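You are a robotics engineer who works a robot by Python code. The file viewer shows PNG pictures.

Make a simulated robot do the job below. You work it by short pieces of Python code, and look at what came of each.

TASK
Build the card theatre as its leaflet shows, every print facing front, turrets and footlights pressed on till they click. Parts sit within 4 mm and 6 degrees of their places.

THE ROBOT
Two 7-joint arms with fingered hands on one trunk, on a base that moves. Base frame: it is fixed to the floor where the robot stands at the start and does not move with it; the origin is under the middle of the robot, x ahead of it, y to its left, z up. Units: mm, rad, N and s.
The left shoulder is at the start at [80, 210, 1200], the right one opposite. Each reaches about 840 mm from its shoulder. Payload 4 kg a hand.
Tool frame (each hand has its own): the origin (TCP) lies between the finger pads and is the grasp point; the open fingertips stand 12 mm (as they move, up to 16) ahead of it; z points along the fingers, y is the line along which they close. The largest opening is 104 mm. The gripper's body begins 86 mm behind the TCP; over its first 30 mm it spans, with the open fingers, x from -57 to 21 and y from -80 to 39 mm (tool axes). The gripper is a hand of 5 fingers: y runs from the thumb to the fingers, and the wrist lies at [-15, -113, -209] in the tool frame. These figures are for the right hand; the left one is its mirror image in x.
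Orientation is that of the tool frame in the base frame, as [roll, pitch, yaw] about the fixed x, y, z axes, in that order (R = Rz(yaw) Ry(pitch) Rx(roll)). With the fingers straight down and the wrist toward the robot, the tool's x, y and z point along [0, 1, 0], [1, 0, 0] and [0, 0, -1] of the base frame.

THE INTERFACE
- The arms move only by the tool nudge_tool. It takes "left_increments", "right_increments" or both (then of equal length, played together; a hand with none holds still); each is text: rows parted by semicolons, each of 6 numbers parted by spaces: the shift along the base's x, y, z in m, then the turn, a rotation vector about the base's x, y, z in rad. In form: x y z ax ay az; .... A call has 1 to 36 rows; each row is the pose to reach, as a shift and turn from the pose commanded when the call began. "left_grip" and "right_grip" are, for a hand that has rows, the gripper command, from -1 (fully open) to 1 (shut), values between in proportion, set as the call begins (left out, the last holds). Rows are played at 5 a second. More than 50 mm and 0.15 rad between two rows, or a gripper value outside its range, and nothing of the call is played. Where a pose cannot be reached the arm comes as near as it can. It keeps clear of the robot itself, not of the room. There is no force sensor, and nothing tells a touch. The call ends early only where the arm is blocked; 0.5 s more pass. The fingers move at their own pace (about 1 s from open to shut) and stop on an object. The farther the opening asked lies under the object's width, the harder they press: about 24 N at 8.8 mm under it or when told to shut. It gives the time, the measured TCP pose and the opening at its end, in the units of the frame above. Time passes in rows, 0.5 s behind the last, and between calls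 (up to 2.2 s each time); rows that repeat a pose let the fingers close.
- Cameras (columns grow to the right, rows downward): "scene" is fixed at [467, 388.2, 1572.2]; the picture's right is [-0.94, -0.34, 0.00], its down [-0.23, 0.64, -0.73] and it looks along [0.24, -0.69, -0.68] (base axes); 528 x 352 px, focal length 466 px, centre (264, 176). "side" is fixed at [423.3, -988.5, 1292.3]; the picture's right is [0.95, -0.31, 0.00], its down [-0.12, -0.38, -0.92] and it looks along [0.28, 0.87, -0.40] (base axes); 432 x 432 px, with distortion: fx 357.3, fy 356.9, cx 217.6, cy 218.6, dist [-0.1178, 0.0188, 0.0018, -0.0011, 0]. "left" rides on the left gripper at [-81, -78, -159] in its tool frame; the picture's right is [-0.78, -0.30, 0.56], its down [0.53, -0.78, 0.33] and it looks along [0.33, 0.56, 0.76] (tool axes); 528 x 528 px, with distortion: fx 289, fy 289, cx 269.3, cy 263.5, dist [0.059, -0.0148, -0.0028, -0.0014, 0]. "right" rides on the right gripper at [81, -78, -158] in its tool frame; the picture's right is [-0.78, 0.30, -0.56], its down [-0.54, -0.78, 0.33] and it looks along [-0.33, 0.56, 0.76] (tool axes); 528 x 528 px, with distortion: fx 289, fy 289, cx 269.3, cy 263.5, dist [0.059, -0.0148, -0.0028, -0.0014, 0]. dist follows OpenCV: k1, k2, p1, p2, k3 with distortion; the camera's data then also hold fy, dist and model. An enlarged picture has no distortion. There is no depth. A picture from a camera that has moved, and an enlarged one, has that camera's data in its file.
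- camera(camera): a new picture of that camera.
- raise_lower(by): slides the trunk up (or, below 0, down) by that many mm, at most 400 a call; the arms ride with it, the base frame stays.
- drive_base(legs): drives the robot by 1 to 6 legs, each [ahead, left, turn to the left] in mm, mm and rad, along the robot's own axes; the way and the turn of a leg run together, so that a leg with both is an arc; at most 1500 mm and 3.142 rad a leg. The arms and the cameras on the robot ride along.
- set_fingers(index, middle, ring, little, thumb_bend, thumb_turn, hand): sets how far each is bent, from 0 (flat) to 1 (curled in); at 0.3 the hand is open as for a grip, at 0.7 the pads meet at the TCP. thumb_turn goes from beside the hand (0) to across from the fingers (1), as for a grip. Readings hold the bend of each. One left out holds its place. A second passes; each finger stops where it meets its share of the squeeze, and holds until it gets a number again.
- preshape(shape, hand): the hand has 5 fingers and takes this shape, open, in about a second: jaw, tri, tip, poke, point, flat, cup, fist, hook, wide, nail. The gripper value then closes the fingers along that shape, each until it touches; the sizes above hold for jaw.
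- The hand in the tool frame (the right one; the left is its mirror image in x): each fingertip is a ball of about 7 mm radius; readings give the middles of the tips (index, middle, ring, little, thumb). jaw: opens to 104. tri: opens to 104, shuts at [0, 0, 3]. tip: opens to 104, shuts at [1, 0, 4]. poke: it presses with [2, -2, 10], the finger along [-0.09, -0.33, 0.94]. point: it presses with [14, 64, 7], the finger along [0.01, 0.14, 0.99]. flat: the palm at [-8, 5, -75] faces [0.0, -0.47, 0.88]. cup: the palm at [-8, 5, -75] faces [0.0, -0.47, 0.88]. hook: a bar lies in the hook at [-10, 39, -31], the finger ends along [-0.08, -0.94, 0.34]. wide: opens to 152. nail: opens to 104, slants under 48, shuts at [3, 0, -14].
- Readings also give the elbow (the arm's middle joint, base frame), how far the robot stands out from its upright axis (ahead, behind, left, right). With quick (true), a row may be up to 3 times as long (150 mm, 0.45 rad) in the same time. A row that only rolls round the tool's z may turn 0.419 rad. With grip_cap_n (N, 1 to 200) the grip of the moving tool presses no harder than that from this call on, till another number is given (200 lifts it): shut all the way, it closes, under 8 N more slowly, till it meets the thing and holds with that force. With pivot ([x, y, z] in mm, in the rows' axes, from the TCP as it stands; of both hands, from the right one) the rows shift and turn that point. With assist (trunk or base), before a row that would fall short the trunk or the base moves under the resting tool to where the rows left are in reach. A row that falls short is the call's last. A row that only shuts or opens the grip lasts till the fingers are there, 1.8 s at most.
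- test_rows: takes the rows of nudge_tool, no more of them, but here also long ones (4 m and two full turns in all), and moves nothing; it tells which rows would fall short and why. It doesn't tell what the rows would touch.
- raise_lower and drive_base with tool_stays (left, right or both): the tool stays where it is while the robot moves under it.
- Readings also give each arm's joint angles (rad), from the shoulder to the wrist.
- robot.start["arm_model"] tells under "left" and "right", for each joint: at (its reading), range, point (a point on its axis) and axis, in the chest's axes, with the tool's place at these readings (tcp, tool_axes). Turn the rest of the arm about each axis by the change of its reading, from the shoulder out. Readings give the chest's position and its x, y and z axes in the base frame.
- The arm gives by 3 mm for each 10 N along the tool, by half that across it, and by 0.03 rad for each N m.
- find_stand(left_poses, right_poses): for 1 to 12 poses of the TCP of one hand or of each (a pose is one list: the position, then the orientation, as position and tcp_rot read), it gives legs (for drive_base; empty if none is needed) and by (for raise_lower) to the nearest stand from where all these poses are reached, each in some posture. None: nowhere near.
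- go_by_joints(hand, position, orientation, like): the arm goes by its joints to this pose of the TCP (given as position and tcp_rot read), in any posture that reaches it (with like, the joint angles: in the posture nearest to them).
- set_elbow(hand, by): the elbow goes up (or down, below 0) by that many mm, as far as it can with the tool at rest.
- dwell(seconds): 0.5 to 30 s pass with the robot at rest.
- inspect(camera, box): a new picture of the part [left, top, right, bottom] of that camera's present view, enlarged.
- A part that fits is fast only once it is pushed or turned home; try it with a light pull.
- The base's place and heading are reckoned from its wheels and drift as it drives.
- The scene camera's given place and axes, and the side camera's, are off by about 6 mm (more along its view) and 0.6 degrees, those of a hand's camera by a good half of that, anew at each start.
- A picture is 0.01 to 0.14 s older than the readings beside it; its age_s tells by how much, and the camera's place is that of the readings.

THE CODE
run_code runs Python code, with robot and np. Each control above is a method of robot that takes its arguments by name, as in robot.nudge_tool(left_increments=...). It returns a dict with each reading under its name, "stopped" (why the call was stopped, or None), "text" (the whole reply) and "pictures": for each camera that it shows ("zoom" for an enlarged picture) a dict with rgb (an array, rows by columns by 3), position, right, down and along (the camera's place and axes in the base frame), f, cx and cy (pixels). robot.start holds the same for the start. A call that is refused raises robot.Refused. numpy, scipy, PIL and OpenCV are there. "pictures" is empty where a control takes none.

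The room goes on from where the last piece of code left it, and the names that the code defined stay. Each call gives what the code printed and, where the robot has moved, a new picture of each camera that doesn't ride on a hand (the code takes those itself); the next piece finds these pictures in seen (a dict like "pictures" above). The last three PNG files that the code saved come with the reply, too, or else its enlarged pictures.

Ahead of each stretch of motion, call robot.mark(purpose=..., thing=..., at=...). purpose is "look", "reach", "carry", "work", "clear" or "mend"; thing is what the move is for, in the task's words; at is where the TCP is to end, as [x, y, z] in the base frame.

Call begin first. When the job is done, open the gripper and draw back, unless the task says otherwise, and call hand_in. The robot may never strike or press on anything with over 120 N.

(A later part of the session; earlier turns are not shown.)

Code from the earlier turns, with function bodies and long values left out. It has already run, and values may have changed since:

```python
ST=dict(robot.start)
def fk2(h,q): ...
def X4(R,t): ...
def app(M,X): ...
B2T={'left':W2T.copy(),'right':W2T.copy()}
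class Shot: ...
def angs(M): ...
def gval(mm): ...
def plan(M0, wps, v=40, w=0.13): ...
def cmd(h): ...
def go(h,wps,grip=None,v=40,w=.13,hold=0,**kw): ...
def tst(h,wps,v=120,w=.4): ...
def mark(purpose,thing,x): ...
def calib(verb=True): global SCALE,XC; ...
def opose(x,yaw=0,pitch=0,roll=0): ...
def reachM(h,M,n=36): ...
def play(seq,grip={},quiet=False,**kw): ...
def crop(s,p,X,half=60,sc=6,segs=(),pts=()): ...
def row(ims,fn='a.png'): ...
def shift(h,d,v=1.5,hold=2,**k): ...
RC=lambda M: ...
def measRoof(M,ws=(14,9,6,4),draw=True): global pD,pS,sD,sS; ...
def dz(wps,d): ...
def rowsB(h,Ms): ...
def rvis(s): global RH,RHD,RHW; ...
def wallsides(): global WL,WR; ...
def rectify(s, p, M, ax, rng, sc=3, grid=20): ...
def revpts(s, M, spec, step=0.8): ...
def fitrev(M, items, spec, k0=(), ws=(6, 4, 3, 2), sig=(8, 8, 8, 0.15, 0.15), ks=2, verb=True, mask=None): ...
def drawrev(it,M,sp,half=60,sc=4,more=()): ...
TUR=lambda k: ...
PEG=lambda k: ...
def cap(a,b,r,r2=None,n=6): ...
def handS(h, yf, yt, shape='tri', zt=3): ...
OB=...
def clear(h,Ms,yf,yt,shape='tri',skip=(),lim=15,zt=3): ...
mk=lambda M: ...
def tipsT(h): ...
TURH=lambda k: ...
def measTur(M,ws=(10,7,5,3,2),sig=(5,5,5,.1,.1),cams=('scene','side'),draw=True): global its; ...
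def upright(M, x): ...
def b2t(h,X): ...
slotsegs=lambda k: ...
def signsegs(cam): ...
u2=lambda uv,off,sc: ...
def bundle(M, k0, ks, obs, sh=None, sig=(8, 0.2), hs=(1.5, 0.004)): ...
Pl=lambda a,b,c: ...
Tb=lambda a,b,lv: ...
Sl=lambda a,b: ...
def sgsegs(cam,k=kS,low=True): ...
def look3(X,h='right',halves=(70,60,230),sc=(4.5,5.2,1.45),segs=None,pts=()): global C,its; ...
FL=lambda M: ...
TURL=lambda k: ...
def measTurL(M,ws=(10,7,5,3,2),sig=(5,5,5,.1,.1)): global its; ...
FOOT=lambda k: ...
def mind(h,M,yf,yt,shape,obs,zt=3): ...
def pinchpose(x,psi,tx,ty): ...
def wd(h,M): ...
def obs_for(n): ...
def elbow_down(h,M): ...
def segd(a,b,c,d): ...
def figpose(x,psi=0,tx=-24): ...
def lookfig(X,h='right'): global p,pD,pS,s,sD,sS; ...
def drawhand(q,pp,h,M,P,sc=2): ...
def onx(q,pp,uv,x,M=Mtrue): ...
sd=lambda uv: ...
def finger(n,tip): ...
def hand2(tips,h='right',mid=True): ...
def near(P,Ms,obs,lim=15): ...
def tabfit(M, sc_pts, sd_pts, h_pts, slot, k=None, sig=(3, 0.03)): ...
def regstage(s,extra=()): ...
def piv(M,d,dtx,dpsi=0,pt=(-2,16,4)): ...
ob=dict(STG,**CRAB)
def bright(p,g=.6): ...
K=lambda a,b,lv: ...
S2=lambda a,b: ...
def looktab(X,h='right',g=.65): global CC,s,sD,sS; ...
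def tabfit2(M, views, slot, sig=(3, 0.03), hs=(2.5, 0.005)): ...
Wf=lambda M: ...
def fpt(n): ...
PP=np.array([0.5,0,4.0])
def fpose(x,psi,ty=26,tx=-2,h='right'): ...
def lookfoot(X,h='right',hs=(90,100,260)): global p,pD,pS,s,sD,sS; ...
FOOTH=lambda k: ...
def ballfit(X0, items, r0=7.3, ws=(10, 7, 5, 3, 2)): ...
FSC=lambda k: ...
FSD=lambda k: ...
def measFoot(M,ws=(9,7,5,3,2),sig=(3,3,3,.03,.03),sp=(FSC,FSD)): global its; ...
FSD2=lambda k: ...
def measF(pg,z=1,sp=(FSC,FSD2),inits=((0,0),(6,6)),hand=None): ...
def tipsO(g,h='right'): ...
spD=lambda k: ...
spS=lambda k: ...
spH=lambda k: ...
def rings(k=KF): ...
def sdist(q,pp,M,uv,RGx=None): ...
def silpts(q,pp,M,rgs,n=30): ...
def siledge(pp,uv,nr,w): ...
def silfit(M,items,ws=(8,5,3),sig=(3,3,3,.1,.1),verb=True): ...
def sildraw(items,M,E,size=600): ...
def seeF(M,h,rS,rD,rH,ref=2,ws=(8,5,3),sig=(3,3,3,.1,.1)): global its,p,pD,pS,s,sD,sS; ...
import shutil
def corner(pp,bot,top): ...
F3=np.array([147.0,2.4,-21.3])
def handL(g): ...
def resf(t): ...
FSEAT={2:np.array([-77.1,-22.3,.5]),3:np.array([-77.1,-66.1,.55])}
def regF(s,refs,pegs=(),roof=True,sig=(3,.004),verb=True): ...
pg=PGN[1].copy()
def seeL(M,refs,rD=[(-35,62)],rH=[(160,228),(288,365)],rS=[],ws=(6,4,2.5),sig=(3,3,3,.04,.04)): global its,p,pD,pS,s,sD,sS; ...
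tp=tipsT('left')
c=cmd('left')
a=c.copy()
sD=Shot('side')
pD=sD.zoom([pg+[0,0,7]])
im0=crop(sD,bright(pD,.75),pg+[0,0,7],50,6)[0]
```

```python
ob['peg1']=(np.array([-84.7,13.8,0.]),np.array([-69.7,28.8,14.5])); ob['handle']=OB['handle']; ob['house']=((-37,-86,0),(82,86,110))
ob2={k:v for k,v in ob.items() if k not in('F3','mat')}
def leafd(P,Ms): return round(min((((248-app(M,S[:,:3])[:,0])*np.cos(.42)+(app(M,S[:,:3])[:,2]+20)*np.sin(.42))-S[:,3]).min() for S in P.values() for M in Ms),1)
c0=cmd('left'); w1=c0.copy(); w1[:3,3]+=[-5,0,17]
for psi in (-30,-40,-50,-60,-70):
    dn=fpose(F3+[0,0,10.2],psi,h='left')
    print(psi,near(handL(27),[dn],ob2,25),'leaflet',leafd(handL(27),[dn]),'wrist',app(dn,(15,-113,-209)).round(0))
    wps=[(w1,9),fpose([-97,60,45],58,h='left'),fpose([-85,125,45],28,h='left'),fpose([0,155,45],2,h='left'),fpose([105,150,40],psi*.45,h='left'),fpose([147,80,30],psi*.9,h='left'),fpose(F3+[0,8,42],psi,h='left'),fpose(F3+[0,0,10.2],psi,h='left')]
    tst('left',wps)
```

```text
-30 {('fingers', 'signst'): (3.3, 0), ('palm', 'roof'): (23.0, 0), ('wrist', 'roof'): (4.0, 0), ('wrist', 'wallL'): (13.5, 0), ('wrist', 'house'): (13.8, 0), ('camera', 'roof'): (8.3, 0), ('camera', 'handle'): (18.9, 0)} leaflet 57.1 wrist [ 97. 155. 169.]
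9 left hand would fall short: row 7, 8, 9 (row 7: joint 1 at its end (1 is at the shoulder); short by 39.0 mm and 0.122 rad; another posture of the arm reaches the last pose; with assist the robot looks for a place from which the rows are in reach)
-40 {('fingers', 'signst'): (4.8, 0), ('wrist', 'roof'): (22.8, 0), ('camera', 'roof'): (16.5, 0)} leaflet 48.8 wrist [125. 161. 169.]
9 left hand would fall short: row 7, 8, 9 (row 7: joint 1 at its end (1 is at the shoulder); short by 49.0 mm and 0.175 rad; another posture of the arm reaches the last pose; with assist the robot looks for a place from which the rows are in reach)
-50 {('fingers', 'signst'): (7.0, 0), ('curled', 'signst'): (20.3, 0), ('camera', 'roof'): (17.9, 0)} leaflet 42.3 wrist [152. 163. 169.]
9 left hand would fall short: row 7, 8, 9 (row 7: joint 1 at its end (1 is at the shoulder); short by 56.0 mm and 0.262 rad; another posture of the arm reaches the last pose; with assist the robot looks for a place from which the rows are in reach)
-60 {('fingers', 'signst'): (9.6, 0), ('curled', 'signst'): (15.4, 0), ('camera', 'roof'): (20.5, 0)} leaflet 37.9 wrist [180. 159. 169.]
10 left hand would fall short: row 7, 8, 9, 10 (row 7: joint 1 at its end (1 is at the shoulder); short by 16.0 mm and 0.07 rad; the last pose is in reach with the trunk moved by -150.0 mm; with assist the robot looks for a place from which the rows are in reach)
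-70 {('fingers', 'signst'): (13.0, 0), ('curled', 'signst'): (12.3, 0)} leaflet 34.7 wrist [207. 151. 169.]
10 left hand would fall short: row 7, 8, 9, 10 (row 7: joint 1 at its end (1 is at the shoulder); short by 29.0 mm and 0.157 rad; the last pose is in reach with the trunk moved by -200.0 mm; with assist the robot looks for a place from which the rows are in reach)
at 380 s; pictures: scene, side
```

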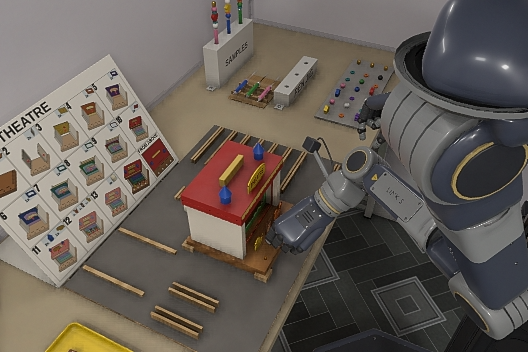

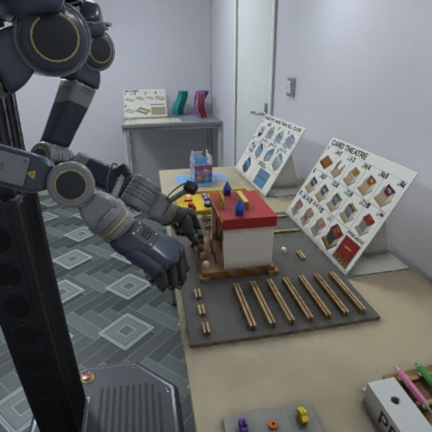

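```python
def elbT(e): 
    c=np.array(ST['chest position']); Rc=np.array(ST['chest axes']).T; return b2t('left',Rc@e+c)
psi=-45
wps=[w1,fpose([-97,60,45],58,h='left'),fpose([-85,125,45],28,h='left'),fpose([0,155,45],2,h='left'),fpose([105,150,40],psi*.45,h='left'),fpose([147,80,30],psi*.9,h='left'),fpose(F3+[0,8,42],psi,h='left'),fpose(F3+[0,0,10.2],psi,h='left')]
for i,M in enumerate(wps):
    o=reachM('left',M,24); print(i,M[:3,3].round(0))
    for ph,q,mg,e in o:
        if abs(ph)<=90 and mg>.05: print('    ',ph,q.round(2),round(mg,2),elbT(e).round(0))
print(ST['chest position'], b2t('left',np.array(ST['left_elbow'])))
```

```text
0 [-84.  22.  37.]
     -90 [ 1.02 -1.04 -0.97  1.53 -1.95 -0.79  2.26] 0.11 [-481.   -4.  355.]
     -75 [ 0.9  -0.88 -1.09  1.53 -1.72 -0.96  2.2 ] 0.27 [-489.   36.  315.]
     -60 [ 0.8  -0.72 -1.21  1.53 -1.53 -1.14  2.19] 0.44 [-482.   79.  277.]
     -45 [ 0.71 -0.54 -1.32  1.53 -1.35 -1.32  2.21] 0.61 [-462.  122.  244.]
     -30 [ 0.63 -0.37 -1.45  1.53 -1.17 -1.49  2.27] 0.51 [-429.  162.  220.]
     -15 [ 0.6  -0.19 -1.61  1.53 -0.98 -1.65  2.36] 0.35 [-385.  196.  204.]
     0 [-1.22  0.02  0.03  1.53 -0.77 -1.79  2.47] 0.21 [-334.  222.  199.]
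     15 [ 0.16  0.18 -1.53  1.53 -0.54 -1.9   2.62] 0.1 [-279.  239.  204.]
     75 [-0.14  0.88 -2.05  1.53  0.51 -1.91 -2.91] 0.09 [-94. 195. 315.]
     90 [-0.26  1.04 -2.17  1.53  0.74 -1.81 -2.76] 0.2 [-72. 161. 355.]
1 [-99.  61.  48.]
     -90 [ 0.84 -1.05 -0.78  1.78 -1.69 -0.52  1.92] 0.1 [-516.   22.  361.]
     -75 [ 0.67 -0.9  -0.85  1.78 -1.52 -0.72  1.91] 0.25 [-527.   71.  322.]
     -60 [ 0.5  -0.74 -0.9   1.78 -1.38 -0.92  1.95] 0.41 [-522.  123.  286.]
     -45 [ 0.29 -0.58 -0.9   1.78 -1.24 -1.12  2.01] 0.57 [-501.  175.  255.]
     -30 [ 0.02 -0.43 -0.83  1.78 -1.11 -1.31  2.09] 0.7 [-466.  222.  231.]
     -15 [-0.42 -0.29 -0.58  1.78 -0.96 -1.48  2.2 ] 0.52 [-419.  262.  217.]
     0 [-1.19 -0.23 -0.    1.78 -0.8  -1.64  2.33] 0.37 [-363.  292.  212.]
     30 [ 0.75  0.43 -2.32  1.78 -0.4  -1.87  2.67] 0.14 [-240.  314.  232.]
     45 [ 0.47  0.58 -2.24  1.78 -0.17 -1.93  2.87] 0.08 [-181.  305.  255.]
     90 [-0.08  1.05 -2.36  1.78  0.53 -1.81 -2.79] 0.2 [-64. 205. 361.]
2 [-86. 127.  48.]
     -90 [ 1.3  -1.03 -0.42  1.99  0.57 -0.72 -0.89] 0.12 [-408.  -43.  361.]
     -75 [ 1.06 -0.94 -0.43  1.99  0.47 -0.61 -0.58] 0.21 [-459.   -5.  337.]
     -60 [ 0.8  -0.85 -0.41  1.99  0.29 -0.53 -0.2 ] 0.3 [-499.   46.  315.]
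     -45 [ 0.52 -0.77 -0.36  1.99  0.05 -0.49  0.24] 0.38 [-524.  106.  296.]
     -30 [ 0.21 -0.7  -0.27  1.99 -0.21 -0.51  0.7 ] 0.45 [-533.  172.  282.]
     -15 [-0.13 -0.66 -0.15  1.99 -0.42 -0.58  1.1 ] 0.49 [-525.  239.  273.]
     0 [-0.49 -0.64  0.    1.99 -0.54 -0.68  1.43] 0.51 [-500.  302.  270.]
     15 [-0.86 -0.66  0.15  1.99 -0.6  -0.8   1.71] 0.49 [-461.  358.  273.]
     30 [-1.2  -0.7   0.27  1.99 -0.61 -0.93  1.94] 0.45 [-410.  402.  282.]
     45 [-1.51 -0.77  0.36  1.99 -0.59 -1.05  2.16] 0.36 [-350.  431.  297.]
     60 [-1.79 -0.86  0.41  1.99 -0.54 -1.17  2.37] 0.08 [-286.  444.  315.]
3 [ -0. 157.  48.]
     -90 [-0.89  1.05  2.35  1.77  0.01 -1.37 -1.44] 0.21 [-173.   -3.  360.]
     -75 [-1.06  0.9   2.28  1.77  0.13 -1.35 -1.24] 0.28 [-224.   -6.  322.]
     -60 [-1.23  0.74  2.24  1.77  0.25 -1.31 -1.03] 0.33 [-274.    8.  286.]
     -45 [ 1.7  -0.58 -0.91  1.77  0.36 -1.25 -0.83] 0.16 [-321.   37.  255.]
     -45 [-1.44  0.58  2.23  1.77  0.36 -1.25 -0.83] 0.33 [-321.   37.  255.]
     -30 [ 1.43 -0.42 -0.83  1.77  0.45 -1.17 -0.63] 0.43 [-362.   79.  231.]
     -30 [-1.71  0.42  2.31  1.77  0.45 -1.17 -0.63] 0.16 [-362.   79.  231.]
     -15 [ 0.99 -0.29 -0.58  1.77  0.53 -1.08 -0.43] 0.79 [-394.  133.  216.]
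     0 [ 0.21 -0.23  0.01  1.77  0.59 -0.97 -0.23] 0.79 [-414.  193.  211.]
     15 [-0.57 -0.29  0.59  1.77  0.63 -0.85 -0.02] 0.79 [-421.  256.  216.]
     30 [-1.   -0.43  0.84  1.77  0.63 -0.73  0.21] 0.72 [-415.  317.  231.]
     45 [-1.27 -0.59  0.91  1.77  0.59 -0.61  0.48] 0.57 [-396.  373.  255.]
     60 [-1.47 -0.75  0.9   1.77  0.47 -0.51  0.81] 0.39 [-366.  419.  286.]
     60 [ 1.67  0.75 -2.24  1.77  0.47 -0.51  0.81] 0.2 [-366.  419.  286.]
     75 [-1.65 -0.9   0.86  1.77  0.27 -0.44  1.22] 0.22 [-326.  453.  322.]
     75 [ 1.49  0.9  -2.28  1.77  0.27 -0.44  1.22] 0.28 [-326.  453.  322.]
     90 [-1.82 -1.05  0.79  1.77 -0.02 -0.41  1.72] 0.05 [-279.  472.  361.]
     90 [ 1.33  1.05 -2.36  1.77 -0.02 -0.41  1.72] 0.21 [-279.  472.  361.]
4 [106. 152.  43.]
     -90 [-0.51  1.06  1.98  1.24 -0.37 -1.38 -1.44] 0.58 [-109.   66.  358.]
     -75 [-0.57  0.91  1.8   1.24 -0.18 -1.42 -1.29] 0.59 [-139.   66.  319.]
     -60 [-0.6   0.76  1.6   1.24  0.01 -1.43 -1.14] 0.57 [-170.   79.  282.]
     -45 [-0.58  0.61  1.38  1.24  0.2  -1.42 -0.99] 0.59 [-199.  103.  251.]
     -30 [-0.48  0.47  1.08  1.24  0.39 -1.37 -0.84] 0.63 [-225.  138.  227.]
     -15 [-0.23  0.35  0.63  1.24  0.57 -1.3  -0.7 ] 0.71 [-246.  180.  212.]
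     0 [ 0.22  0.3  -0.01  1.24  0.75 -1.21 -0.58] 0.8 [-261.  227.  207.]
     15 [ 0.67  0.35 -0.65  1.24  0.91 -1.1  -0.46] 0.91 [-268.  275.  212.]
     30 [ 0.92  0.47 -1.09  1.24  1.08 -0.97 -0.37] 0.95 [-266.  322.  227.]
     45 [ 1.02  0.61 -1.38  1.24  1.24 -0.83 -0.29] 0.85 [-257.  365.  251.]
     60 [ 1.03  0.77 -1.61  1.24  1.42 -0.68 -0.24] 0.83 [-241.  399.  283.]
     75 [ 1.01  0.92 -1.8   1.24  1.62 -0.53 -0.22] 0.76 [-218.  423.  319.]
     90 [ 0.95  1.06 -1.99  1.24  1.89 -0.38 -0.29] 0.58 [-191.  436.  358.]
5 [148.  82.  33.]
     -90 [-0.38  1.05  1.8   0.75 -0.52 -1.31 -1.39] 0.69 [-94.  97. 353.]
     -75 [-0.39  0.95  1.56  0.75 -0.29 -1.35 -1.3 ] 0.66 [-112.  100.  325.]
     -60 [-0.37  0.86  1.31  0.75 -0.07 -1.37 -1.2 ] 0.64 [-129.  112.  299.]
     -45 [-0.32  0.77  1.03  0.75  0.15 -1.36 -1.1 ] 0.64 [-145.  132.  276.]
     -30 [-0.23  0.7   0.71  0.75  0.38 -1.34 -1.01] 0.67 [-157.  157.  259.]
     -15 [-0.1   0.65  0.37  0.75  0.6  -1.29 -0.92] 0.71 [-166.  188.  248.]
     0 [ 0.06  0.63 -0.    0.75  0.82 -1.23 -0.84] 0.72 [-170.  221.  245.]
     15 [ 0.22  0.65 -0.38  0.75  1.04 -1.15 -0.78] 0.72 [-170.  254.  249.]
     30 [ 0.35  0.7  -0.72  0.75  1.26 -1.07 -0.74] 0.72 [-165.  285.  259.]
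     45 [ 0.44  0.77 -1.03  0.75  1.49 -0.97 -0.72] 0.72 [-155.  312.  277.]
     60 [ 0.49  0.86 -1.31  0.75  1.74 -0.88 -0.72] 0.72 [-143.  333.  299.]
     75 [ 0.51  0.96 -1.57  0.75  2.01 -0.78 -0.76] 0.72 [-127.  347.  325.]
     90 [ 0.5   1.05 -1.8   0.75  2.31 -0.7  -0.84] 0.55 [-109.  353.  353.]
6 [148.  12.  24.]
     -90 [-0.45  1.03  1.76  0.62 -0.5  -1.21 -1.31] 0.58 [-105.   82.  348.]
     -75 [-0.46  0.96  1.51  0.62 -0.28 -1.24 -1.23] 0.58 [-120.   87.  325.]
     -60 [-0.44  0.88  1.25  0.62 -0.06 -1.25 -1.15] 0.58 [-133.   99.  302.]
     -45 [-0.39  0.81  0.97  0.62  0.17 -1.25 -1.07] 0.58 [-144.  117.  283.]
     -30 [-0.31  0.75  0.66  0.62  0.39 -1.22 -0.99] 0.58 [-151.  141.  269.]
     -15 [-0.21  0.71  0.34  0.62  0.61 -1.19 -0.91] 0.58 [-154.  167.  259.]
     0 [-0.09  0.7  -0.    0.62  0.84 -1.13 -0.85] 0.58 [-154.  196.  256.]
     15 [ 0.03  0.71 -0.35  0.62  1.06 -1.07 -0.8 ] 0.58 [-149.  224.  259.]
     30 [ 0.14  0.75 -0.67  0.62  1.29 -1.   -0.76] 0.58 [-141.  249.  269.]
     45 [ 0.21  0.81 -0.98  0.62  1.53 -0.92 -0.75] 0.58 [-130.  271.  283.]
     60 [ 0.26  0.88 -1.26  0.62  1.79 -0.84 -0.76] 0.58 [-116.  287.  302.]
     75 [ 0.28  0.96 -1.52  0.62  2.07 -0.77 -0.8 ] 0.58 [-101.  297.  325.]
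     90 [ 0.27  1.04 -1.76  0.62  2.37 -0.7  -0.87] 0.49 [-86. 299. 349.]
7 [148.   4.  -8.]
     -90 [-0.36  0.97  1.71  0.43 -0.49 -1.09 -1.3 ] 0.39 [-104.  105.  333.]
     -75 [-0.36  0.92  1.46  0.43 -0.26 -1.11 -1.24] 0.39 [-116.  109.  315.]
     -60 [-0.35  0.87  1.19  0.43 -0.03 -1.12 -1.18] 0.39 [-127.  118.  299.]
     -45 [-0.31  0.82  0.91  0.43  0.2  -1.11 -1.12] 0.39 [-135.  132.  285.]
     -30 [-0.26  0.78  0.62  0.43  0.43 -1.1  -1.06] 0.39 [-141.  150.  274.]
     -15 [-0.18  0.76  0.31  0.43  0.66 -1.07 -1.  ] 0.39 [-143.  170.  267.]
     0 [-0.1   0.75 -0.    0.43  0.89 -1.03 -0.96] 0.39 [-142.  192.  265.]
     15 [-0.03  0.76 -0.32  0.43  1.13 -0.98 -0.92] 0.39 [-139.  213.  267.]
     30 [ 0.05  0.78 -0.62  0.43  1.37 -0.93 -0.9 ] 0.39 [-132.  232.  274.]
     45 [ 0.1   0.82 -0.92  0.43  1.63 -0.88 -0.9 ] 0.39 [-123.  248.  285.]
     60 [ 0.14  0.87 -1.2   0.43  1.89 -0.82 -0.91] 0.39 [-112.  260.  299.]
     75 [ 0.15  0.92 -1.47  0.43  2.17 -0.77 -0.95] 0.39 [-99. 267. 315.]
     90 [ 0.15  0.98 -1.72  0.43  2.47 -0.73 -1.  ] 0.39 [-87. 268. 333.]
[310.4, -170.1, 1329.7] [-440.313  143.761  230.474]
at 380 s; pictures: none, as the robot has not moved
```

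```python
def pathF3(psi,vm,zm,p1,p2,p3):
    return [(w1,9),fpose([-97,60,45],58,h='left'),fpose([-85,vm-25,zm],p1,h='left'),fpose([0,vm,zm],p2,h='left'),fpose([105,vm-5,zm-3],p3,h='left'),fpose([147,80,32],psi*.95,h='left'),fpose(F3+[0,8,42],psi,h='left'),fpose(F3+[0,0,18],psi,h='left')]
for args in [(-45,150,45,28,2,-20),(-45,145,30,25,0,-10),(-45,175,45,30,10,-10),(-45,145,45,15,-15,-30),(-45,200,45,35,15,-10),(-45,145,25,10,-10,-25),(-45,160,80,25,0,-20)]:
    print(args,end=' '); tst('left',pathF3(*args),v=45,w=.14)
```

```text
(-45, 150, 45, 28, 2, -20) 20 left hand would fall short: row 14, 15, 16, 17, 18, 19, 20 (row 14: joint 1 at its end (1 is at the shoulder); short by 20.0 mm and 0.07 rad; another posture of the arm reaches the last pose; with assist the robot looks for a place from which the rows are in reach)
(-45, 145, 30, 25, 0, -10) 21 left hand would fall short: row 14, 15, 16, 17, 18, 19, 20, 21 (row 14: joint 1 at its end (1 is at the shoulder); short by 23.0 mm and 0.035 rad; another posture of the arm reaches the last pose; with assist the robot looks for a place from which the rows are in reach)
(-45, 175, 45, 30, 10, -10) 20 left hand would fall short: row 13, 14, 15, 16, 17, 18, 19, 20 (row 13: joint 1 at its end (1 is at the shoulder); short by 14.0 mm and 0.052 rad; another posture of the arm reaches the last pose; with assist the robot looks for a place from which the rows are in reach)
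(-45, 145, 45, 15, -15, -30) 20 left hand would fall short: row 15, 16, 17, 18, 19, 20 (row 15: joint 1 at its end (1 is at the shoulder); short by 22.0 mm and 0.052 rad; another posture of the arm reaches the last pose; with assist the robot looks for a place from which the rows are in reach)
(-45, 200, 45, 35, 15, -10) 20 left hand would fall short: row 13, 14, 15, 16, 17, 18, 19, 20 (row 13: joint 1 at its end (1 is at the shoulder); short by 10.0 mm and 0.035 rad; another posture of the arm reaches the last pose; with assist the robot looks for a place from which the rows are in reach)
(-45, 145, 25, 10, -10, -25) 20 left hand would fall short: row 15, 16, 17, 18, 19, 20 (row 15: joint 1 at its end (1 is at the shoulder); short by 41.0 mm and 0.105 rad; another posture of the arm reaches the last pose; with assist the robot looks for a place from which the rows are in reach)
(-45, 160, 80, 25, 0, -20) 20 left hand would fall short: row 14, 15, 16, 17, 18, 19, 20 (row 14: joint 1 at its end (1 is at the shoulder); short by 18.0 mm and 0.052 rad; another posture of the arm reaches the last pose; with assist the robot looks for a place from which the rows are in reach)
at 380 s; pictures: scene, side
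```

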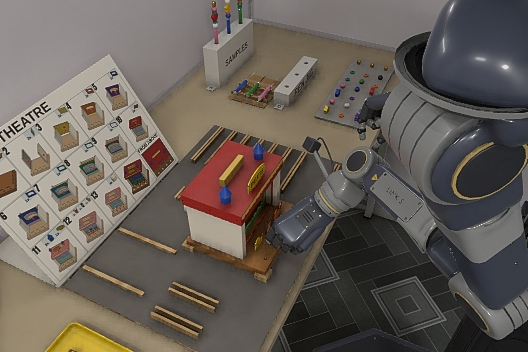

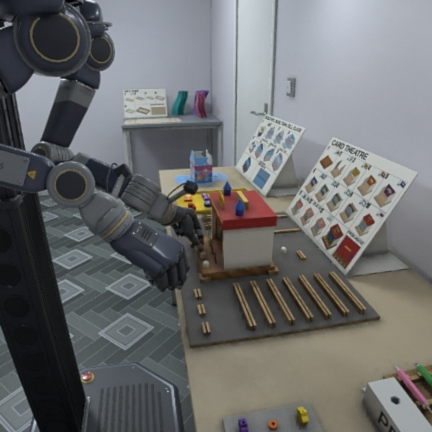

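```python
wps=[(w1,9),fpose([-97,62,47],57,h='left'),fpose([-88,125,55],32,h='left'),fpose([-60,165,60],15,h='left')]
print(near(handL(23),plan(c0,wps,40,.13),ob2,15))
mark('clear','third footlight',wps[-1][:3,3])
c1=c0.copy(); c1[:3,3]+=[0,0,-1]
play({'left':[c1]*3},{'left':gval(22)},quiet=True); print(ST['left_finger_gap'])
go('left',wps,v=40)
def fkT(h,q):
    c=np.array(ST['chest position']); Rc=np.array(ST['chest axes']).T; P,R,pts,_=fk2(h,q); M=B2T[h]@X4(Rc@R,Rc@P+c); M[:3,3]/=SCALE; return M,[b2t(h,Rc@x+c) for x in pts]
qa=np.array(ST['left_joint angles']); print(fkT('left',qa)[0][:3,3].round(1), fkT('left',qa)[1][3].round(0))
```

```text
{('fingers', 'plate'): (14.5, 0), ('fingers', 'peg1'): (4.3, 0), ('fingers', 'duck'): (9.1, 0), ('thumb', 'plate'): (13.7, 0), ('thumb', 'peg1'): (4.2, 0), ('thumb', 'peg2'): (12.7, 0)}
21.6
left t 383.9 at [-61.  168.4  63.9] [ 15.3  -1.9 -26.2] read-cmd [-0.3  1.3  0.5] [-0.27  0.06  0.32] gap 22.6 q [-0.78 -0.69  0.46  2.    0.15 -0.58  0.86]
[-61.7 171.1  64.3] [-479.  350.  279.]
at 384 s; pictures: scene, side
```

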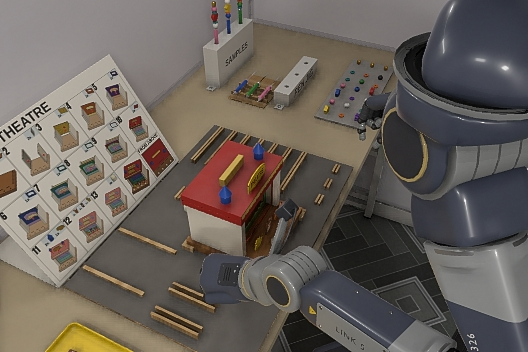

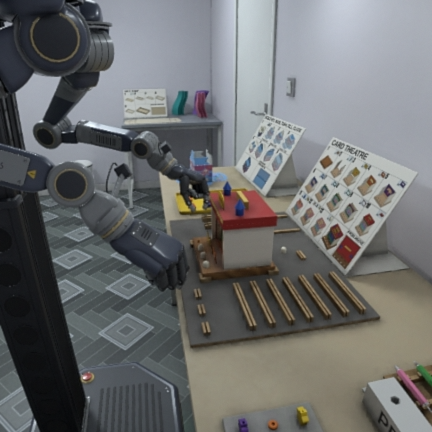

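```python
ob3=dict(ob)
def simJ(qa,qb,n=20,g=23):
    Ms=[fkT('left',qa+(qb-qa)*t)[0] for t in np.linspace(0,1,n+1)]
    return Ms
for tgt,ps in (((120,170,65),-22),((135,140,55),-30)):
  Mt=fpose(tgt,ps,h='left')
  for ph,q,mg,e in reachM('left',Mt,24):
    if -45<=ph<=30 and q[1]>0:
        Ms=simJ(qa,q); Pp=np.array([m[:3,3] for m in Ms])
        print(tgt,ph,q.round(2),'zmin',Pp[:,2].min().round(0),'mid',Pp[10].round(0),angs(Ms[10]).round(0),near(handL(23),Ms,ob3,30),'leaf',leafd(handL(23),Ms))
```

```text
curled', 'redL'): (-7.8, 7), ('curled', 'green'): (11.1, 6), ('curled', 'greenL'): (-6.4, 8), ('curled', 'duck'): (13.7, 6), ('thumb', 'roof'): (-16.0, 8), ('thumb', 'wallL'): (-7.7, 16), ('thumb', 'peg1'): (21.7, 6), ('thumb', 'house'): (-14.0, 9), ('palm', 'redL'): (-0.4, 6), ('palm', 'redtop'): (-0.4, 6), ('palm', 'redtL'): (-0.4, 6), ('palm', 'greenL'): (-5.6, 8), ('palm', 'turL'): (-18.0, 11), ('fingers', 'bear'): (26.5, 6), ('fingers', 'turL'): (12.1, 8), ('curled', 'redlow'): (26.3, 6), ('curled', 'redtL'): (15.6, 8), ('thumb', 'redL'): (0.5, 8), ('thumb', 'redtop'): (-14.0, 9), ('thumb', 'redtL'): (-6.3, 9), ('thumb', 'bear'): (-0.6, 7), ('fingers', 'handle'): (5.9, 9), ('curled', 'roof'): (-8.5, 11), ('curled', 'redtop'): (26.4, 8), ('thumb', 'greenL'): (4.4, 9), ('thumb', 'sign'): (2.1, 9), ('palm', 'handle'): (-1.6, 10), ('wrist', 'roof'): (-7.4, 9), ('thumb', 'green'): (26.3, 8), ('thumb', 'turL'): (-8.7, 10), ('palm', 'sign'): (22.6, 9), ('wrist', 'wallL'): (14.1, 9), ('wrist', 'redL'): (19.8, 10), ('wrist', 'redtop'): (19.8, 10), ('wrist', 'redtL'): (19.8, 10), ('wrist', 'turL'): (-12.2, 11), ('wrist', 'house'): (14.4, 9), ('thumb', 'handle'): (-11.4, 12), ('wrist', 'greenL'): (21.9, 10), ('camera', 'turL'): (28.8, 11)} leaf 117.7
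(135, 140, 55) -45 [-0.38  0.71  1.16  1.04  0.15 -1.47 -1.04] zmin -14.0 mid [ 35. 249. -10.] [ 8.  7. -7.] {('fingers', 'rackL'): (-8.3, 9), ('thumb', 'rackL'): (-8.5, 11), ('fingers', 'mat'): (-7.0, 12), ('thumb', 'mat'): (0.1, 12), ('curled', 'rackL'): (13.2, 12), ('curled', 'mat'): (18.5, 13)} leaf 95.1
(135, 140, 55) -30 [-0.27  0.6   0.85  1.04  0.37 -1.44 -0.91] zmin -20.0 mid [ 21. 203. -19.] [  5.   9. -13.] {('fingers', 'rackL'): (-8.8, 10), ('thumb', 'rackL'): (-9.5, 11), ('fingers', 'mat'): (-8.0, 11), ('thumb', 'mat'): (-6.5, 11), ('curled', 'rackL'): (-7.3, 11), ('curled', 'mat'): (9.8, 12)} leaf 95.1
(135, 140, 55) -15 [-0.07  0.52  0.45  1.04  0.57 -1.38 -0.79] zmin -23.0 mid [  6. 152. -23.] [  2.  10. -20.] {('fingers', 'rackL'): (-4.2, 8), ('thumb', 'rackL'): (11.5, 6), ('fingers', 'mat'): (-8.5, 10), ('curled', 'rackL'): (-8.5, 9), ('thumb', 'mat'): (-7.5, 9), ('curled', 'mat'): (3.3, 11), ('palm', 'rackL'): (27.2, 11), ('camera', 'roof'): (29.4, 10), ('camera', 'turL'): (24.2, 12), ('fingers', 'strip'): (7.6, 15), ('fingers', 'brBL'): (20.3, 15), ('fingers', 'plate'): (26.9, 16)} leaf 95.1
(135, 140, 55) 0 [ 0.19  0.49 -0.01  1.04  0.78 -1.3  -0.69] zmin -15.0 mid [ -3.  93. -15.] [ -1.  11. -28.] {('fingers', 'mat'): (-7.0, 8), ('fingers', 'rackL'): (24.0, 5), ('curled', 'rackL'): (5.2, 6), ('thumb', 'mat'): (-1.5, 9), ('curled', 'mat'): (6.2, 9), ('thumb', 'plate'): (-8.5, 11), ('thumb', 'brFL'): (9.2, 7), ('fingers', 'plate'): (-8.8, 11), ('fingers', 'wallL'): (-8.8, 13), ('fingers', 'house'): (-8.8, 13), ('thumb', 'wallL'): (-5.0, 14), ('thumb', 'house'): (-4.5, 14), ('fingers', 'redlow'): (29.5, 8), ('fingers', 'redL'): (29.5, 8), ('fingers', 'green'): (23.4, 9), ('fingers', 'greenL'): (23.4, 9), ('thumb', 'redlow'): (8.1, 10), ('thumb', 'redL'):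 (8.1, 10), ('palm', 'rackL'): (26.1, 9), ('thumb', 'green'): (4.3, 11), ('thumb', 'greenL'): (4.3, 11), ('thumb', 'duck'): (29.7, 10), ('fingers', 'brBL'): (-1.4, 14), ('curled', 'plate'): (16.2, 13), ('palm', 'wallL'): (11.5, 13), ('palm', 'house'): (12.0, 13), ('camera', 'roof'): (27.0, 10), ('camera', 'turL'): (4.9, 12), ('curled', 'wallL'): (23.5, 14), ('curled', 'brBL'): (13.0, 13), ('curled', 'house'): (24.0, 14), ('palm', 'roof'): (20.1, 15), ('curled', 'strip'): (20.0, 14), ('thumb', 'roof'): (26.9, 14), ('fingers', 'strip'): (27.6, 14), ('thumb', 'brBL'): (18.9, 16)} leaf 95.1
(135, 140, 55) 15 [ 0.45  0.52 -0.46  1.04  0.98 -1.2  -0.6 ] zmin 3.0 mid [-1. 33.  8.] [ -3.   9. -36.] {('thumb', 'plate'): (-3.8, 7), ('thumb', 'brFL'): (6.7, 6), ('fingers', 'wallL'): (-9.0, 7), ('fingers', 'plate'): (-7.5, 7), ('fingers', 'redlow'): (-8.0, 6), ('fingers', 'redL'): (-8.5, 8), ('fingers', 'mat'): (9.9, 7), ('fingers', 'brFL'): (23.9, 4), ('fingers', 'house'): (-9.0, 7), ('curled', 'rackL'): (25.3, 4), ('thumb', 'peg0'): (1.5, 6), ('thumb', 'mat'): (16.5, 7), ('fingers', 'green'): (-8.5, 7), ('fingers', 'greenL'): (-8.5, 7), ('fingers', 'duck'): (13.0, 6), ('curled', 'mat'): (19.8, 8), ('thumb', 'wallL'): (-16.0, 9), ('thumb', 'duck'): (-9.8, 8), ('thumb', 'house'): (-16.0, 9), ('curled', 'wallL'): (-8.5, 9), ('curled', 'plate'): (-0.5, 8), ('curled', 'house'): (-8.5, 9), ('thumb', 'roof'): (-13.6, 15), ('palm', 'roof'): (-15.6, 12), ('palm', 'wallL'): (-14.5, 12), ('palm', 'redL'): (3.5, 9), ('palm', 'redtop'): (3.5, 9), ('palm', 'redtL'): (3.5, 9), ('palm', 'greenL'): (-1.5, 10), ('palm', 'house'): (-14.4, 10), ('fingers', 'redtL'): (29.1, 7), ('curled', 'redlow'): (8.4, 8), ('curled', 'redL'): (1.3, 9), ('curled', 'green'): (-4.3, 9), ('curled', 'greenL'): (-4.3, 9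), ('thumb', 'redlow'): (-1.9, 10), ('thumb', 'redL'): (-11.9, 10), ('thumb', 'peg1'): (22.1, 8), ('thumb', 'redtop'): (0.5, 10), ('thumb', 'redtL'): (-7.3, 10), ('curled', 'duck'): (25.9, 8), ('thumb', 'green'): (-7.4, 11), ('thumb', 'greenL'): (-12.9, 11), ('thumb', 'bear'): (21.5, 9), ('wrist', 'roof'): (0.1, 11), ('wrist', 'wallL'): (7.7, 11), ('wrist', 'house'): (8.2, 11), ('fingers', 'roof'): (8.9, 13), ('palm', 'turL'): (3.9, 12), ('wrist', 'redL'): (14.4, 11), ('wrist', 'redtop'): (14.4, 11), ('wrist', 'redtL'): (14.4, 11), ('camera', 'roof'): (18.2, 10), ('wrist', 'greenL'): (14.2, 11), ('wrist', 'turL'): (12.0, 12), ('camera', 'turL'): (5.6, 12), ('curled', 'brBL'): (25.2, 12), ('thumb', 'turL'): (22.5, 13), ('camera', 'sign'): (29.6, 11)} leaf 95.1
(135, 140, 55) 30 [ 0.65  0.6  -0.85  1.04  1.17 -1.08 -0.53] zmin 22.0 mid [  8. -22.  43.] [ -6.   6. -44.] {('fingers', 'wallL'): (-9.0, 5), ('fingers', 'plate'): (9.4, 5), ('fingers', 'redlow'): (3.8, 6), ('fingers', 'redL'): (-6.2, 5), ('fingers', 'house'): (-9.0, 5), ('thumb', 'plate'): (15.4, 5), ('thumb', 'peg0'): (10.7, 4), ('thumb', 'brFL'): (25.4, 4), ('fingers', 'roof'): (-9.0, 11), ('fingers', 'peg0'): (25.0, 4), ('fingers', 'redtop'): (11.9, 5), ('fingers', 'redtL'): (6.4, 5), ('fingers', 'green'): (-6.3, 7), ('fingers', 'greenL'): (-9.0, 6), ('fingers', 'duck'): (-1.2, 6), ('fingers', 'brFL'): (28.4, 4), ('curled', 'wallL'): (-8.5, 6), ('curled', 'house'): (-8.5, 6), ('thumb', 'duck'): (1.9, 7), ('palm', 'roof'): (-18.0, 9), ('palm', 'wallL'): (-16.8, 9), ('palm', 'redL'): (-13.8, 8), ('palm', 'redtop'): (-13.8, 8), ('palm', 'redtL'): (-13.8, 8), ('palm', 'house'): (-16.8, 9), ('fingers', 'mat'): (29.7, 5), ('curled', 'plate'): (16.9, 6), ('curled', 'redlow'): (9.9, 6), ('curled', 'redL'): (-8.5, 6),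 ('curled', 'green'): (-4.9, 7), ('curled', 'greenL'): (-7.1, 7), ('curled', 'duck'): (-0.7, 7), ('thumb', 'roof'): (-16.0, 10), ('thumb', 'wallL'): (-7.9, 17), ('thumb', 'peg1'): (3.7, 6), ('thumb', 'house'): (-16.0, 9), ('palm', 'greenL'): (-15.4, 9), ('fingers', 'bear'): (17.6, 6), ('thumb', 'redL'): (6.3, 8), ('thumb', 'redtop'): (-16.0, 9), ('thumb', 'redtL'): (-7.3, 9), ('thumb', 'bear'): (-7.5, 7), ('palm', 'turL'): (-18.0, 11), ('wrist', 'roof'): (-28.6, 9), ('curled', 'redtL'): (28.9, 7), ('thumb', 'redlow'): (20.8, 8), ('thumb', 'peg2'): (25.0, 7), ('thumb', 'greenL'): (8.2, 9), ('palm', 'green'): (25.9, 8), ('wrist', 'wallL'): (-7.3, 9), ('wrist', 'house'): (-7.0, 9), ('curled', 'bear'): (29.9, 8), ('thumb', 'cbody'): (22.6, 8), ('thumb', 'clawL'): (16.5, 8), ('thumb', 'green'): (10.9, 9), ('thumb', 'sign'): (10.0, 9), ('thumb', 'turL'): (11.3, 12), ('palm', 'sign'): (10.7, 9), ('palm', 'handle'): (-10.8, 11), ('wrist', 'redL'): (-4.4, 10), ('wrist', 'redtop'): (-4.4, 10), ('wrist', 'redtL'): (-4.4, 10), ('wrist', 'greenL'): (-1.2, 10), ('wrist', 'turL'): (-28.4, 11), ('fingers', 'handle'): (24.4, 10), ('curled', 'roof'): (9.1, 12), ('wrist', 'sign'): (18.9, 10), ('thumb', 'handle'): (-5.8, 12), ('camera', 'sign'): (28.4, 10), ('camera', 'turL'): (8.4, 12), ('wrist', 'handle'): (14.4, 12)} leaf 95.1
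at 384 s; pictures: none, as the robot has not moved
```

```python
psiP=-45; offL=np.array([0.3,-1.3,2.7])
mark('reach','last footlight',fpose(F3+offL+[0,0,10.2],psiP,h='left')[:3,3])
def rest(psi=-45): return [fpose([105,165,55],psi*.45,h='left'),fpose([147,85,36],psi*.95,h='left'),fpose(F3+[0,8,42],psi,h='left'),fpose(F3+[0,0,20],psi,h='left')]
for mid,ps in (((20,180,65),0),((20,240,65),0),((20,150,40),-15),((30,230,40),-25),((20,200,120),-10),((10,170,20),10)):
    print(mid,ps,end=' '); tst('left',[fpose(mid,ps,h='left')]+rest(),v=45,w=.14)
```

```text
(20, 180, 65) 0 11 every row is in reach
(20, 240, 65) 0 12 every row is in reach
(20, 150, 40) -15 12 every row is in reach
(30, 230, 40) -25 14 every row is in reach
(20, 200, 120) -10 12 every row is in reach
(10, 170, 20) 10 12 every row is in reach
at 384 s; pictures: scene, side
```

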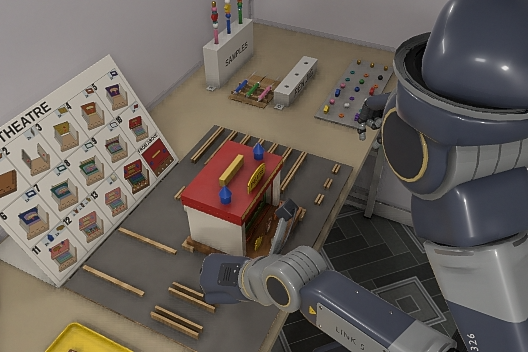

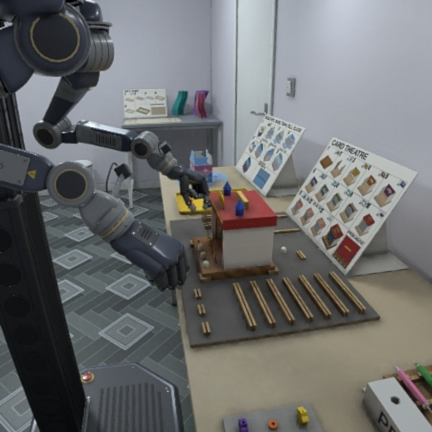

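```python
wA=[fpose((20,175,60),0,h='left'),fpose([115,160,52],-23,h='left')]
wB=[fpose([147,85,36],psiP*.95,h='left'),fpose(F3+offL+[0,8,42],psiP,h='left'),(fpose(F3+offL+[0,0,30],psiP,h='left'),15),(fpose(F3+offL+[0,0,18.5],psiP,h='left'),8)]
Ms=plan(cmd('left'),wA+wB,40,.13); print(near(handL(27),Ms,ob2,25),leafd(handL(27),Ms))
go('left',wA,v=40,grip=gval(26),grip_cap_n=12)
if ST['left_joint angles'][1]>0.05 and tst('left',wB,v=40,w=.13):
    go('left',wB,v=35,hold=1)
    X=F3+[0,0,12]; tp=tipsT('left'); print(ST['left_fingertips'])
    sS,sD,s=Shot('scene'),Shot('side'),Shot('left'); pS,pD,p=sS.zoom([X]),sD.zoom([X]),s.zoom([X],mn=110)
    row([crop(q,bright(pp,.8),X,hh,320/hh,pts=list(tp[[0,4]]))[0] for q,pp,hh in zip((sS,sD,s),(pS,pD,p),(90,90,260))]); print(tp[[0,4]].round(1))
```

```text
{('fingers', 'signst'): (13.4, 13)} 49.5
left t 386.6 at [118.1 163.2  54.1] [-22.9  -2.1 -26.4] read-cmd [ 2.3  1.1 -1.3] [-0.39  0.04  0.12] gap 26.3 q [-0.27  0.46  0.82  1.2   0.47 -1.41 -0.81]
8 every row is in reach
left t 389.5 at [150.2   4.7   3.4] [-44.7  -2.1 -26.4] read-cmd [1.5 2.  0.1] [-0.32  0.22  0.32] gap 26.3 q [-0.29  0.75  0.64  0.53  0.42 -1.15 -1.02]
[[-0.3, 19.9, 4.0], [9.1, -3.5, -46.9], [25.0, -7.0, -55.2], [35.9, -9.2, -61.9], [-0.1, -21.4, 3.6]]
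[[163.  -10.7   0.7]
 [134.1  18.4  -0.6]]
at 389 s; pictures: scene, side, a.png
```

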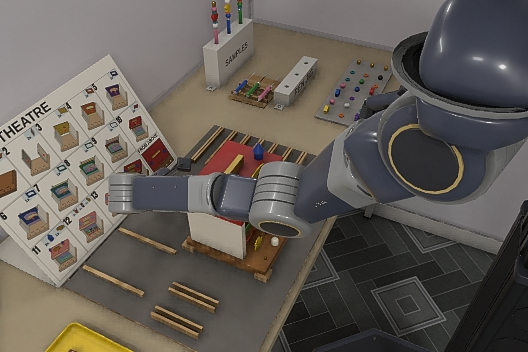

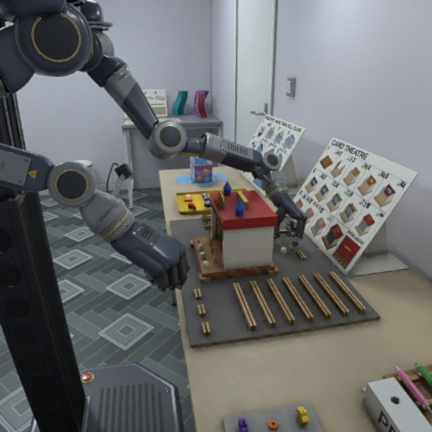

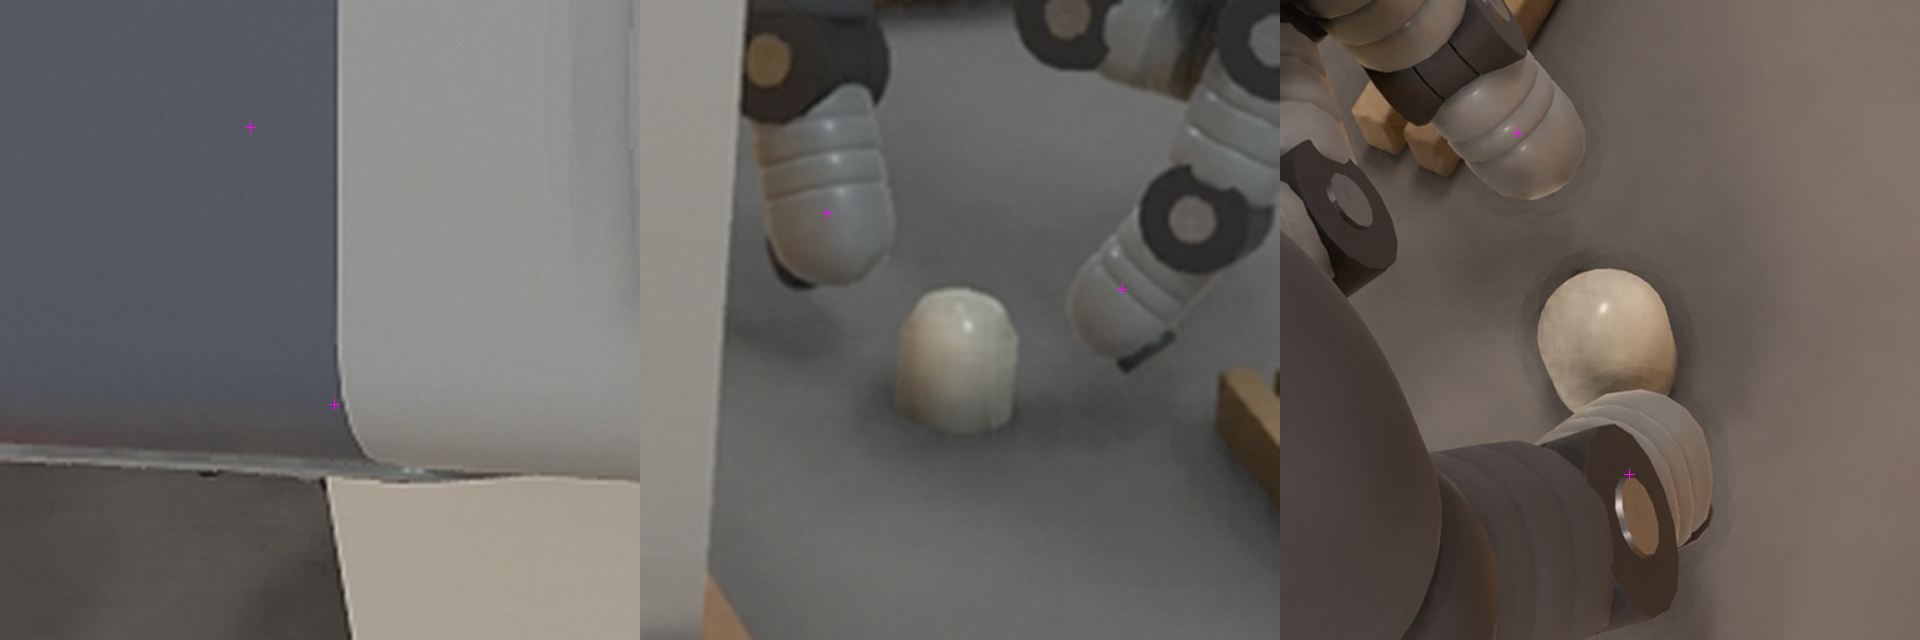

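```python
pa=s.zoom([F3+[0,0,14]])
MD,E=silfit(opose(F3),[(sD,pD,[(0,356)],1)],ws=(6,4,3),sig=(3,.7,.3,.001,.001))
MH,E=silfit(opose(F3),[(s,pa,[(135,385)],1.5)],ws=(25,12,5,3),sig=(5,5,.05,.001,.001))
MHz,E=silfit(opose(MH[:3,3]),[(s,pa,[(135,385)],1.5)],ws=(5,3),sig=(5,5,5,.001,.001))
F3t=np.array([MD[0,3],MD[1,3],-21.4]); s.M[:3,3]+=F3t-MH[:3,3]; print('corr',F3t-MH[:3,3])
yI,ptsI=ballfit(tp[0]+[-1,-1,-1.5],[(sD,pD,(105,200)),(s,pa,(-10,125))],ws=(7,5,3,2))
yT,ptsT=ballfit(tp[4]+(yI[:3]-tp[0]),[(sD,pD,(-15,95))],r0=7.5,ws=(7,5,3,2))
row([crop(sD,bright(pD,.8),X,90,3.55,pts=list(ptsI[0])+list(ptsT[0]))[0],crop(s,pa,X+[0,0,2],260,1.23,pts=list(ptsI[1])+[yT[:3]])[0]])
print('mid',((yI[:3]+yT[:3])/2-F3t).round(2),'cmd',(app(cmd('left'),PP*[-1,1,1])-F3t).round(2))
```

```text
sil pos [146.73   2.53 -21.31] tilt [0. 0.] sd [0.18 0.42 0.24] [0.1 0.1] rms [0.47] [90]
sil pos [146.87   2.7  -21.29] tilt [-0. -0.] sd [0.03 0.03 0.05] [0.1 0.1] rms [0.46] [63]
sil pos [146.55   3.02 -20.32] tilt [-0. -0.] sd [0.15 0.15 0.44] [0.1 0.1] rms [0.42] [63]
corr [-0.142 -0.169 -0.111]
ball [162.22 -11.16  -1.07   6.85] - read [ 0.26  0.55 -0.23]
ball [134.66  17.19  -1.88   7.74] - read [ 1.34 -0.72  0.4 ]
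mid [ 1.7   0.48 19.92] cmd [ 0.57 -1.43 21.3 ]
at 389 s; pictures: a.png
```

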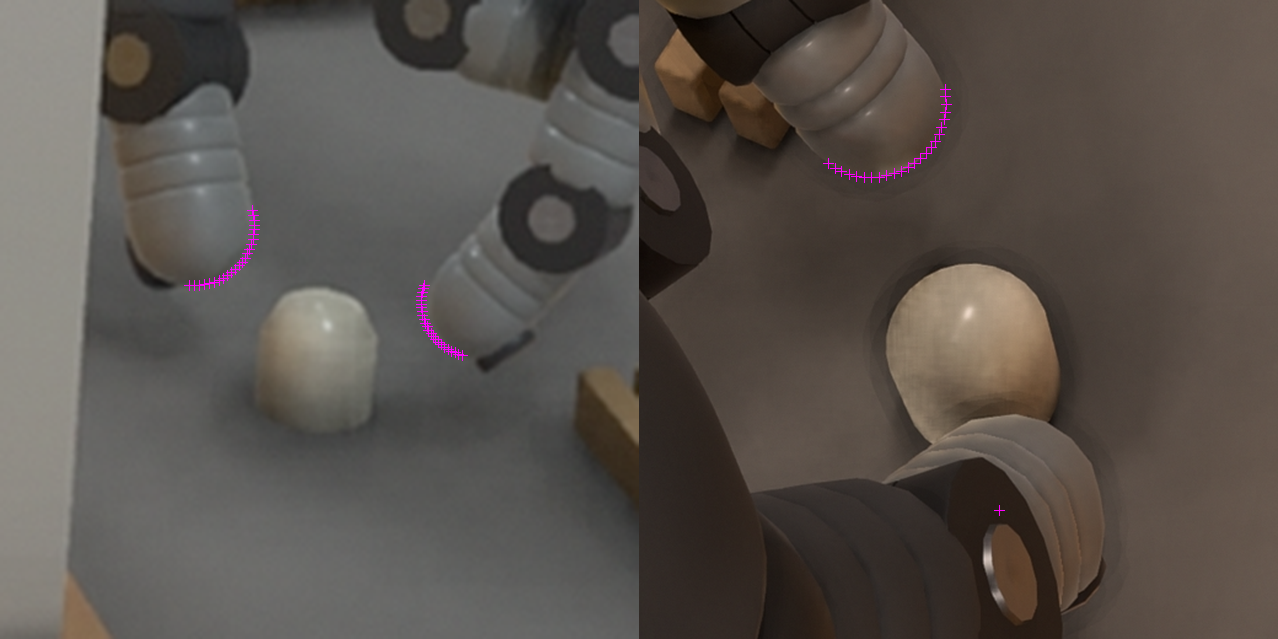

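```python
shift('left',[-1.3,-0.2,-10.4],v=5,hold=0,quiet=True)
play({'left':[cmd('left')]},{'left':1},grip_cap_n=12); print(ST['left_fingertips'])
s=Shot('left'); pa=s.zoom([F3+[0,0,12]]); sD=Shot('side'); pD=sD.zoom([F3+[0,0,7]])
MH,E=silfit(opose(F3),[(s,pa,[(160,225),(295,370)],1.5)],ws=(20,10,5,3),sig=(5,5,.05,.001,.001))
its=[(sD,pD,[(60,150),(255,285)],1)]
MD,E2=silfit(opose(F3t),its,ws=(6,4,3),sig=(3,1,.3,.03,.01)); sildraw(its,MD,E2); shutil.copy('a.png','b.png'); sildraw([(s,pa,0,0)],MH,E)
```

```text
left t 391.9 at [147.7   3.9  -7. ] [-44.7  -2.2 -26.4] read-cmd [0.3 1.4 0.2] [-0.43  0.19  0.26] gap 11.7 q [-0.28  0.76  0.64  0.48  0.43 -1.12 -1.05]
[[-1.3, 11.1, 4.0], [7.9, -3.6, -51.6], [25.0, -6.7, -59.8], [35.8, -6.9, -66.0], [-0.8, -12.8, 3.2]]
sil pos [145.63   2.31 -21.29] tilt [0. 0.] sd [0.04 0.04 0.05] [0.1 0.1] rms [0.47] [36]
sil pos [148.55   2.47 -21.42] tilt [-0.1  0.2] sd [0.24 0.5  0.27] [1.4 0.6] rms [1.13] [31]
at 392 s; pictures: scene, side, b.png, a.png
```

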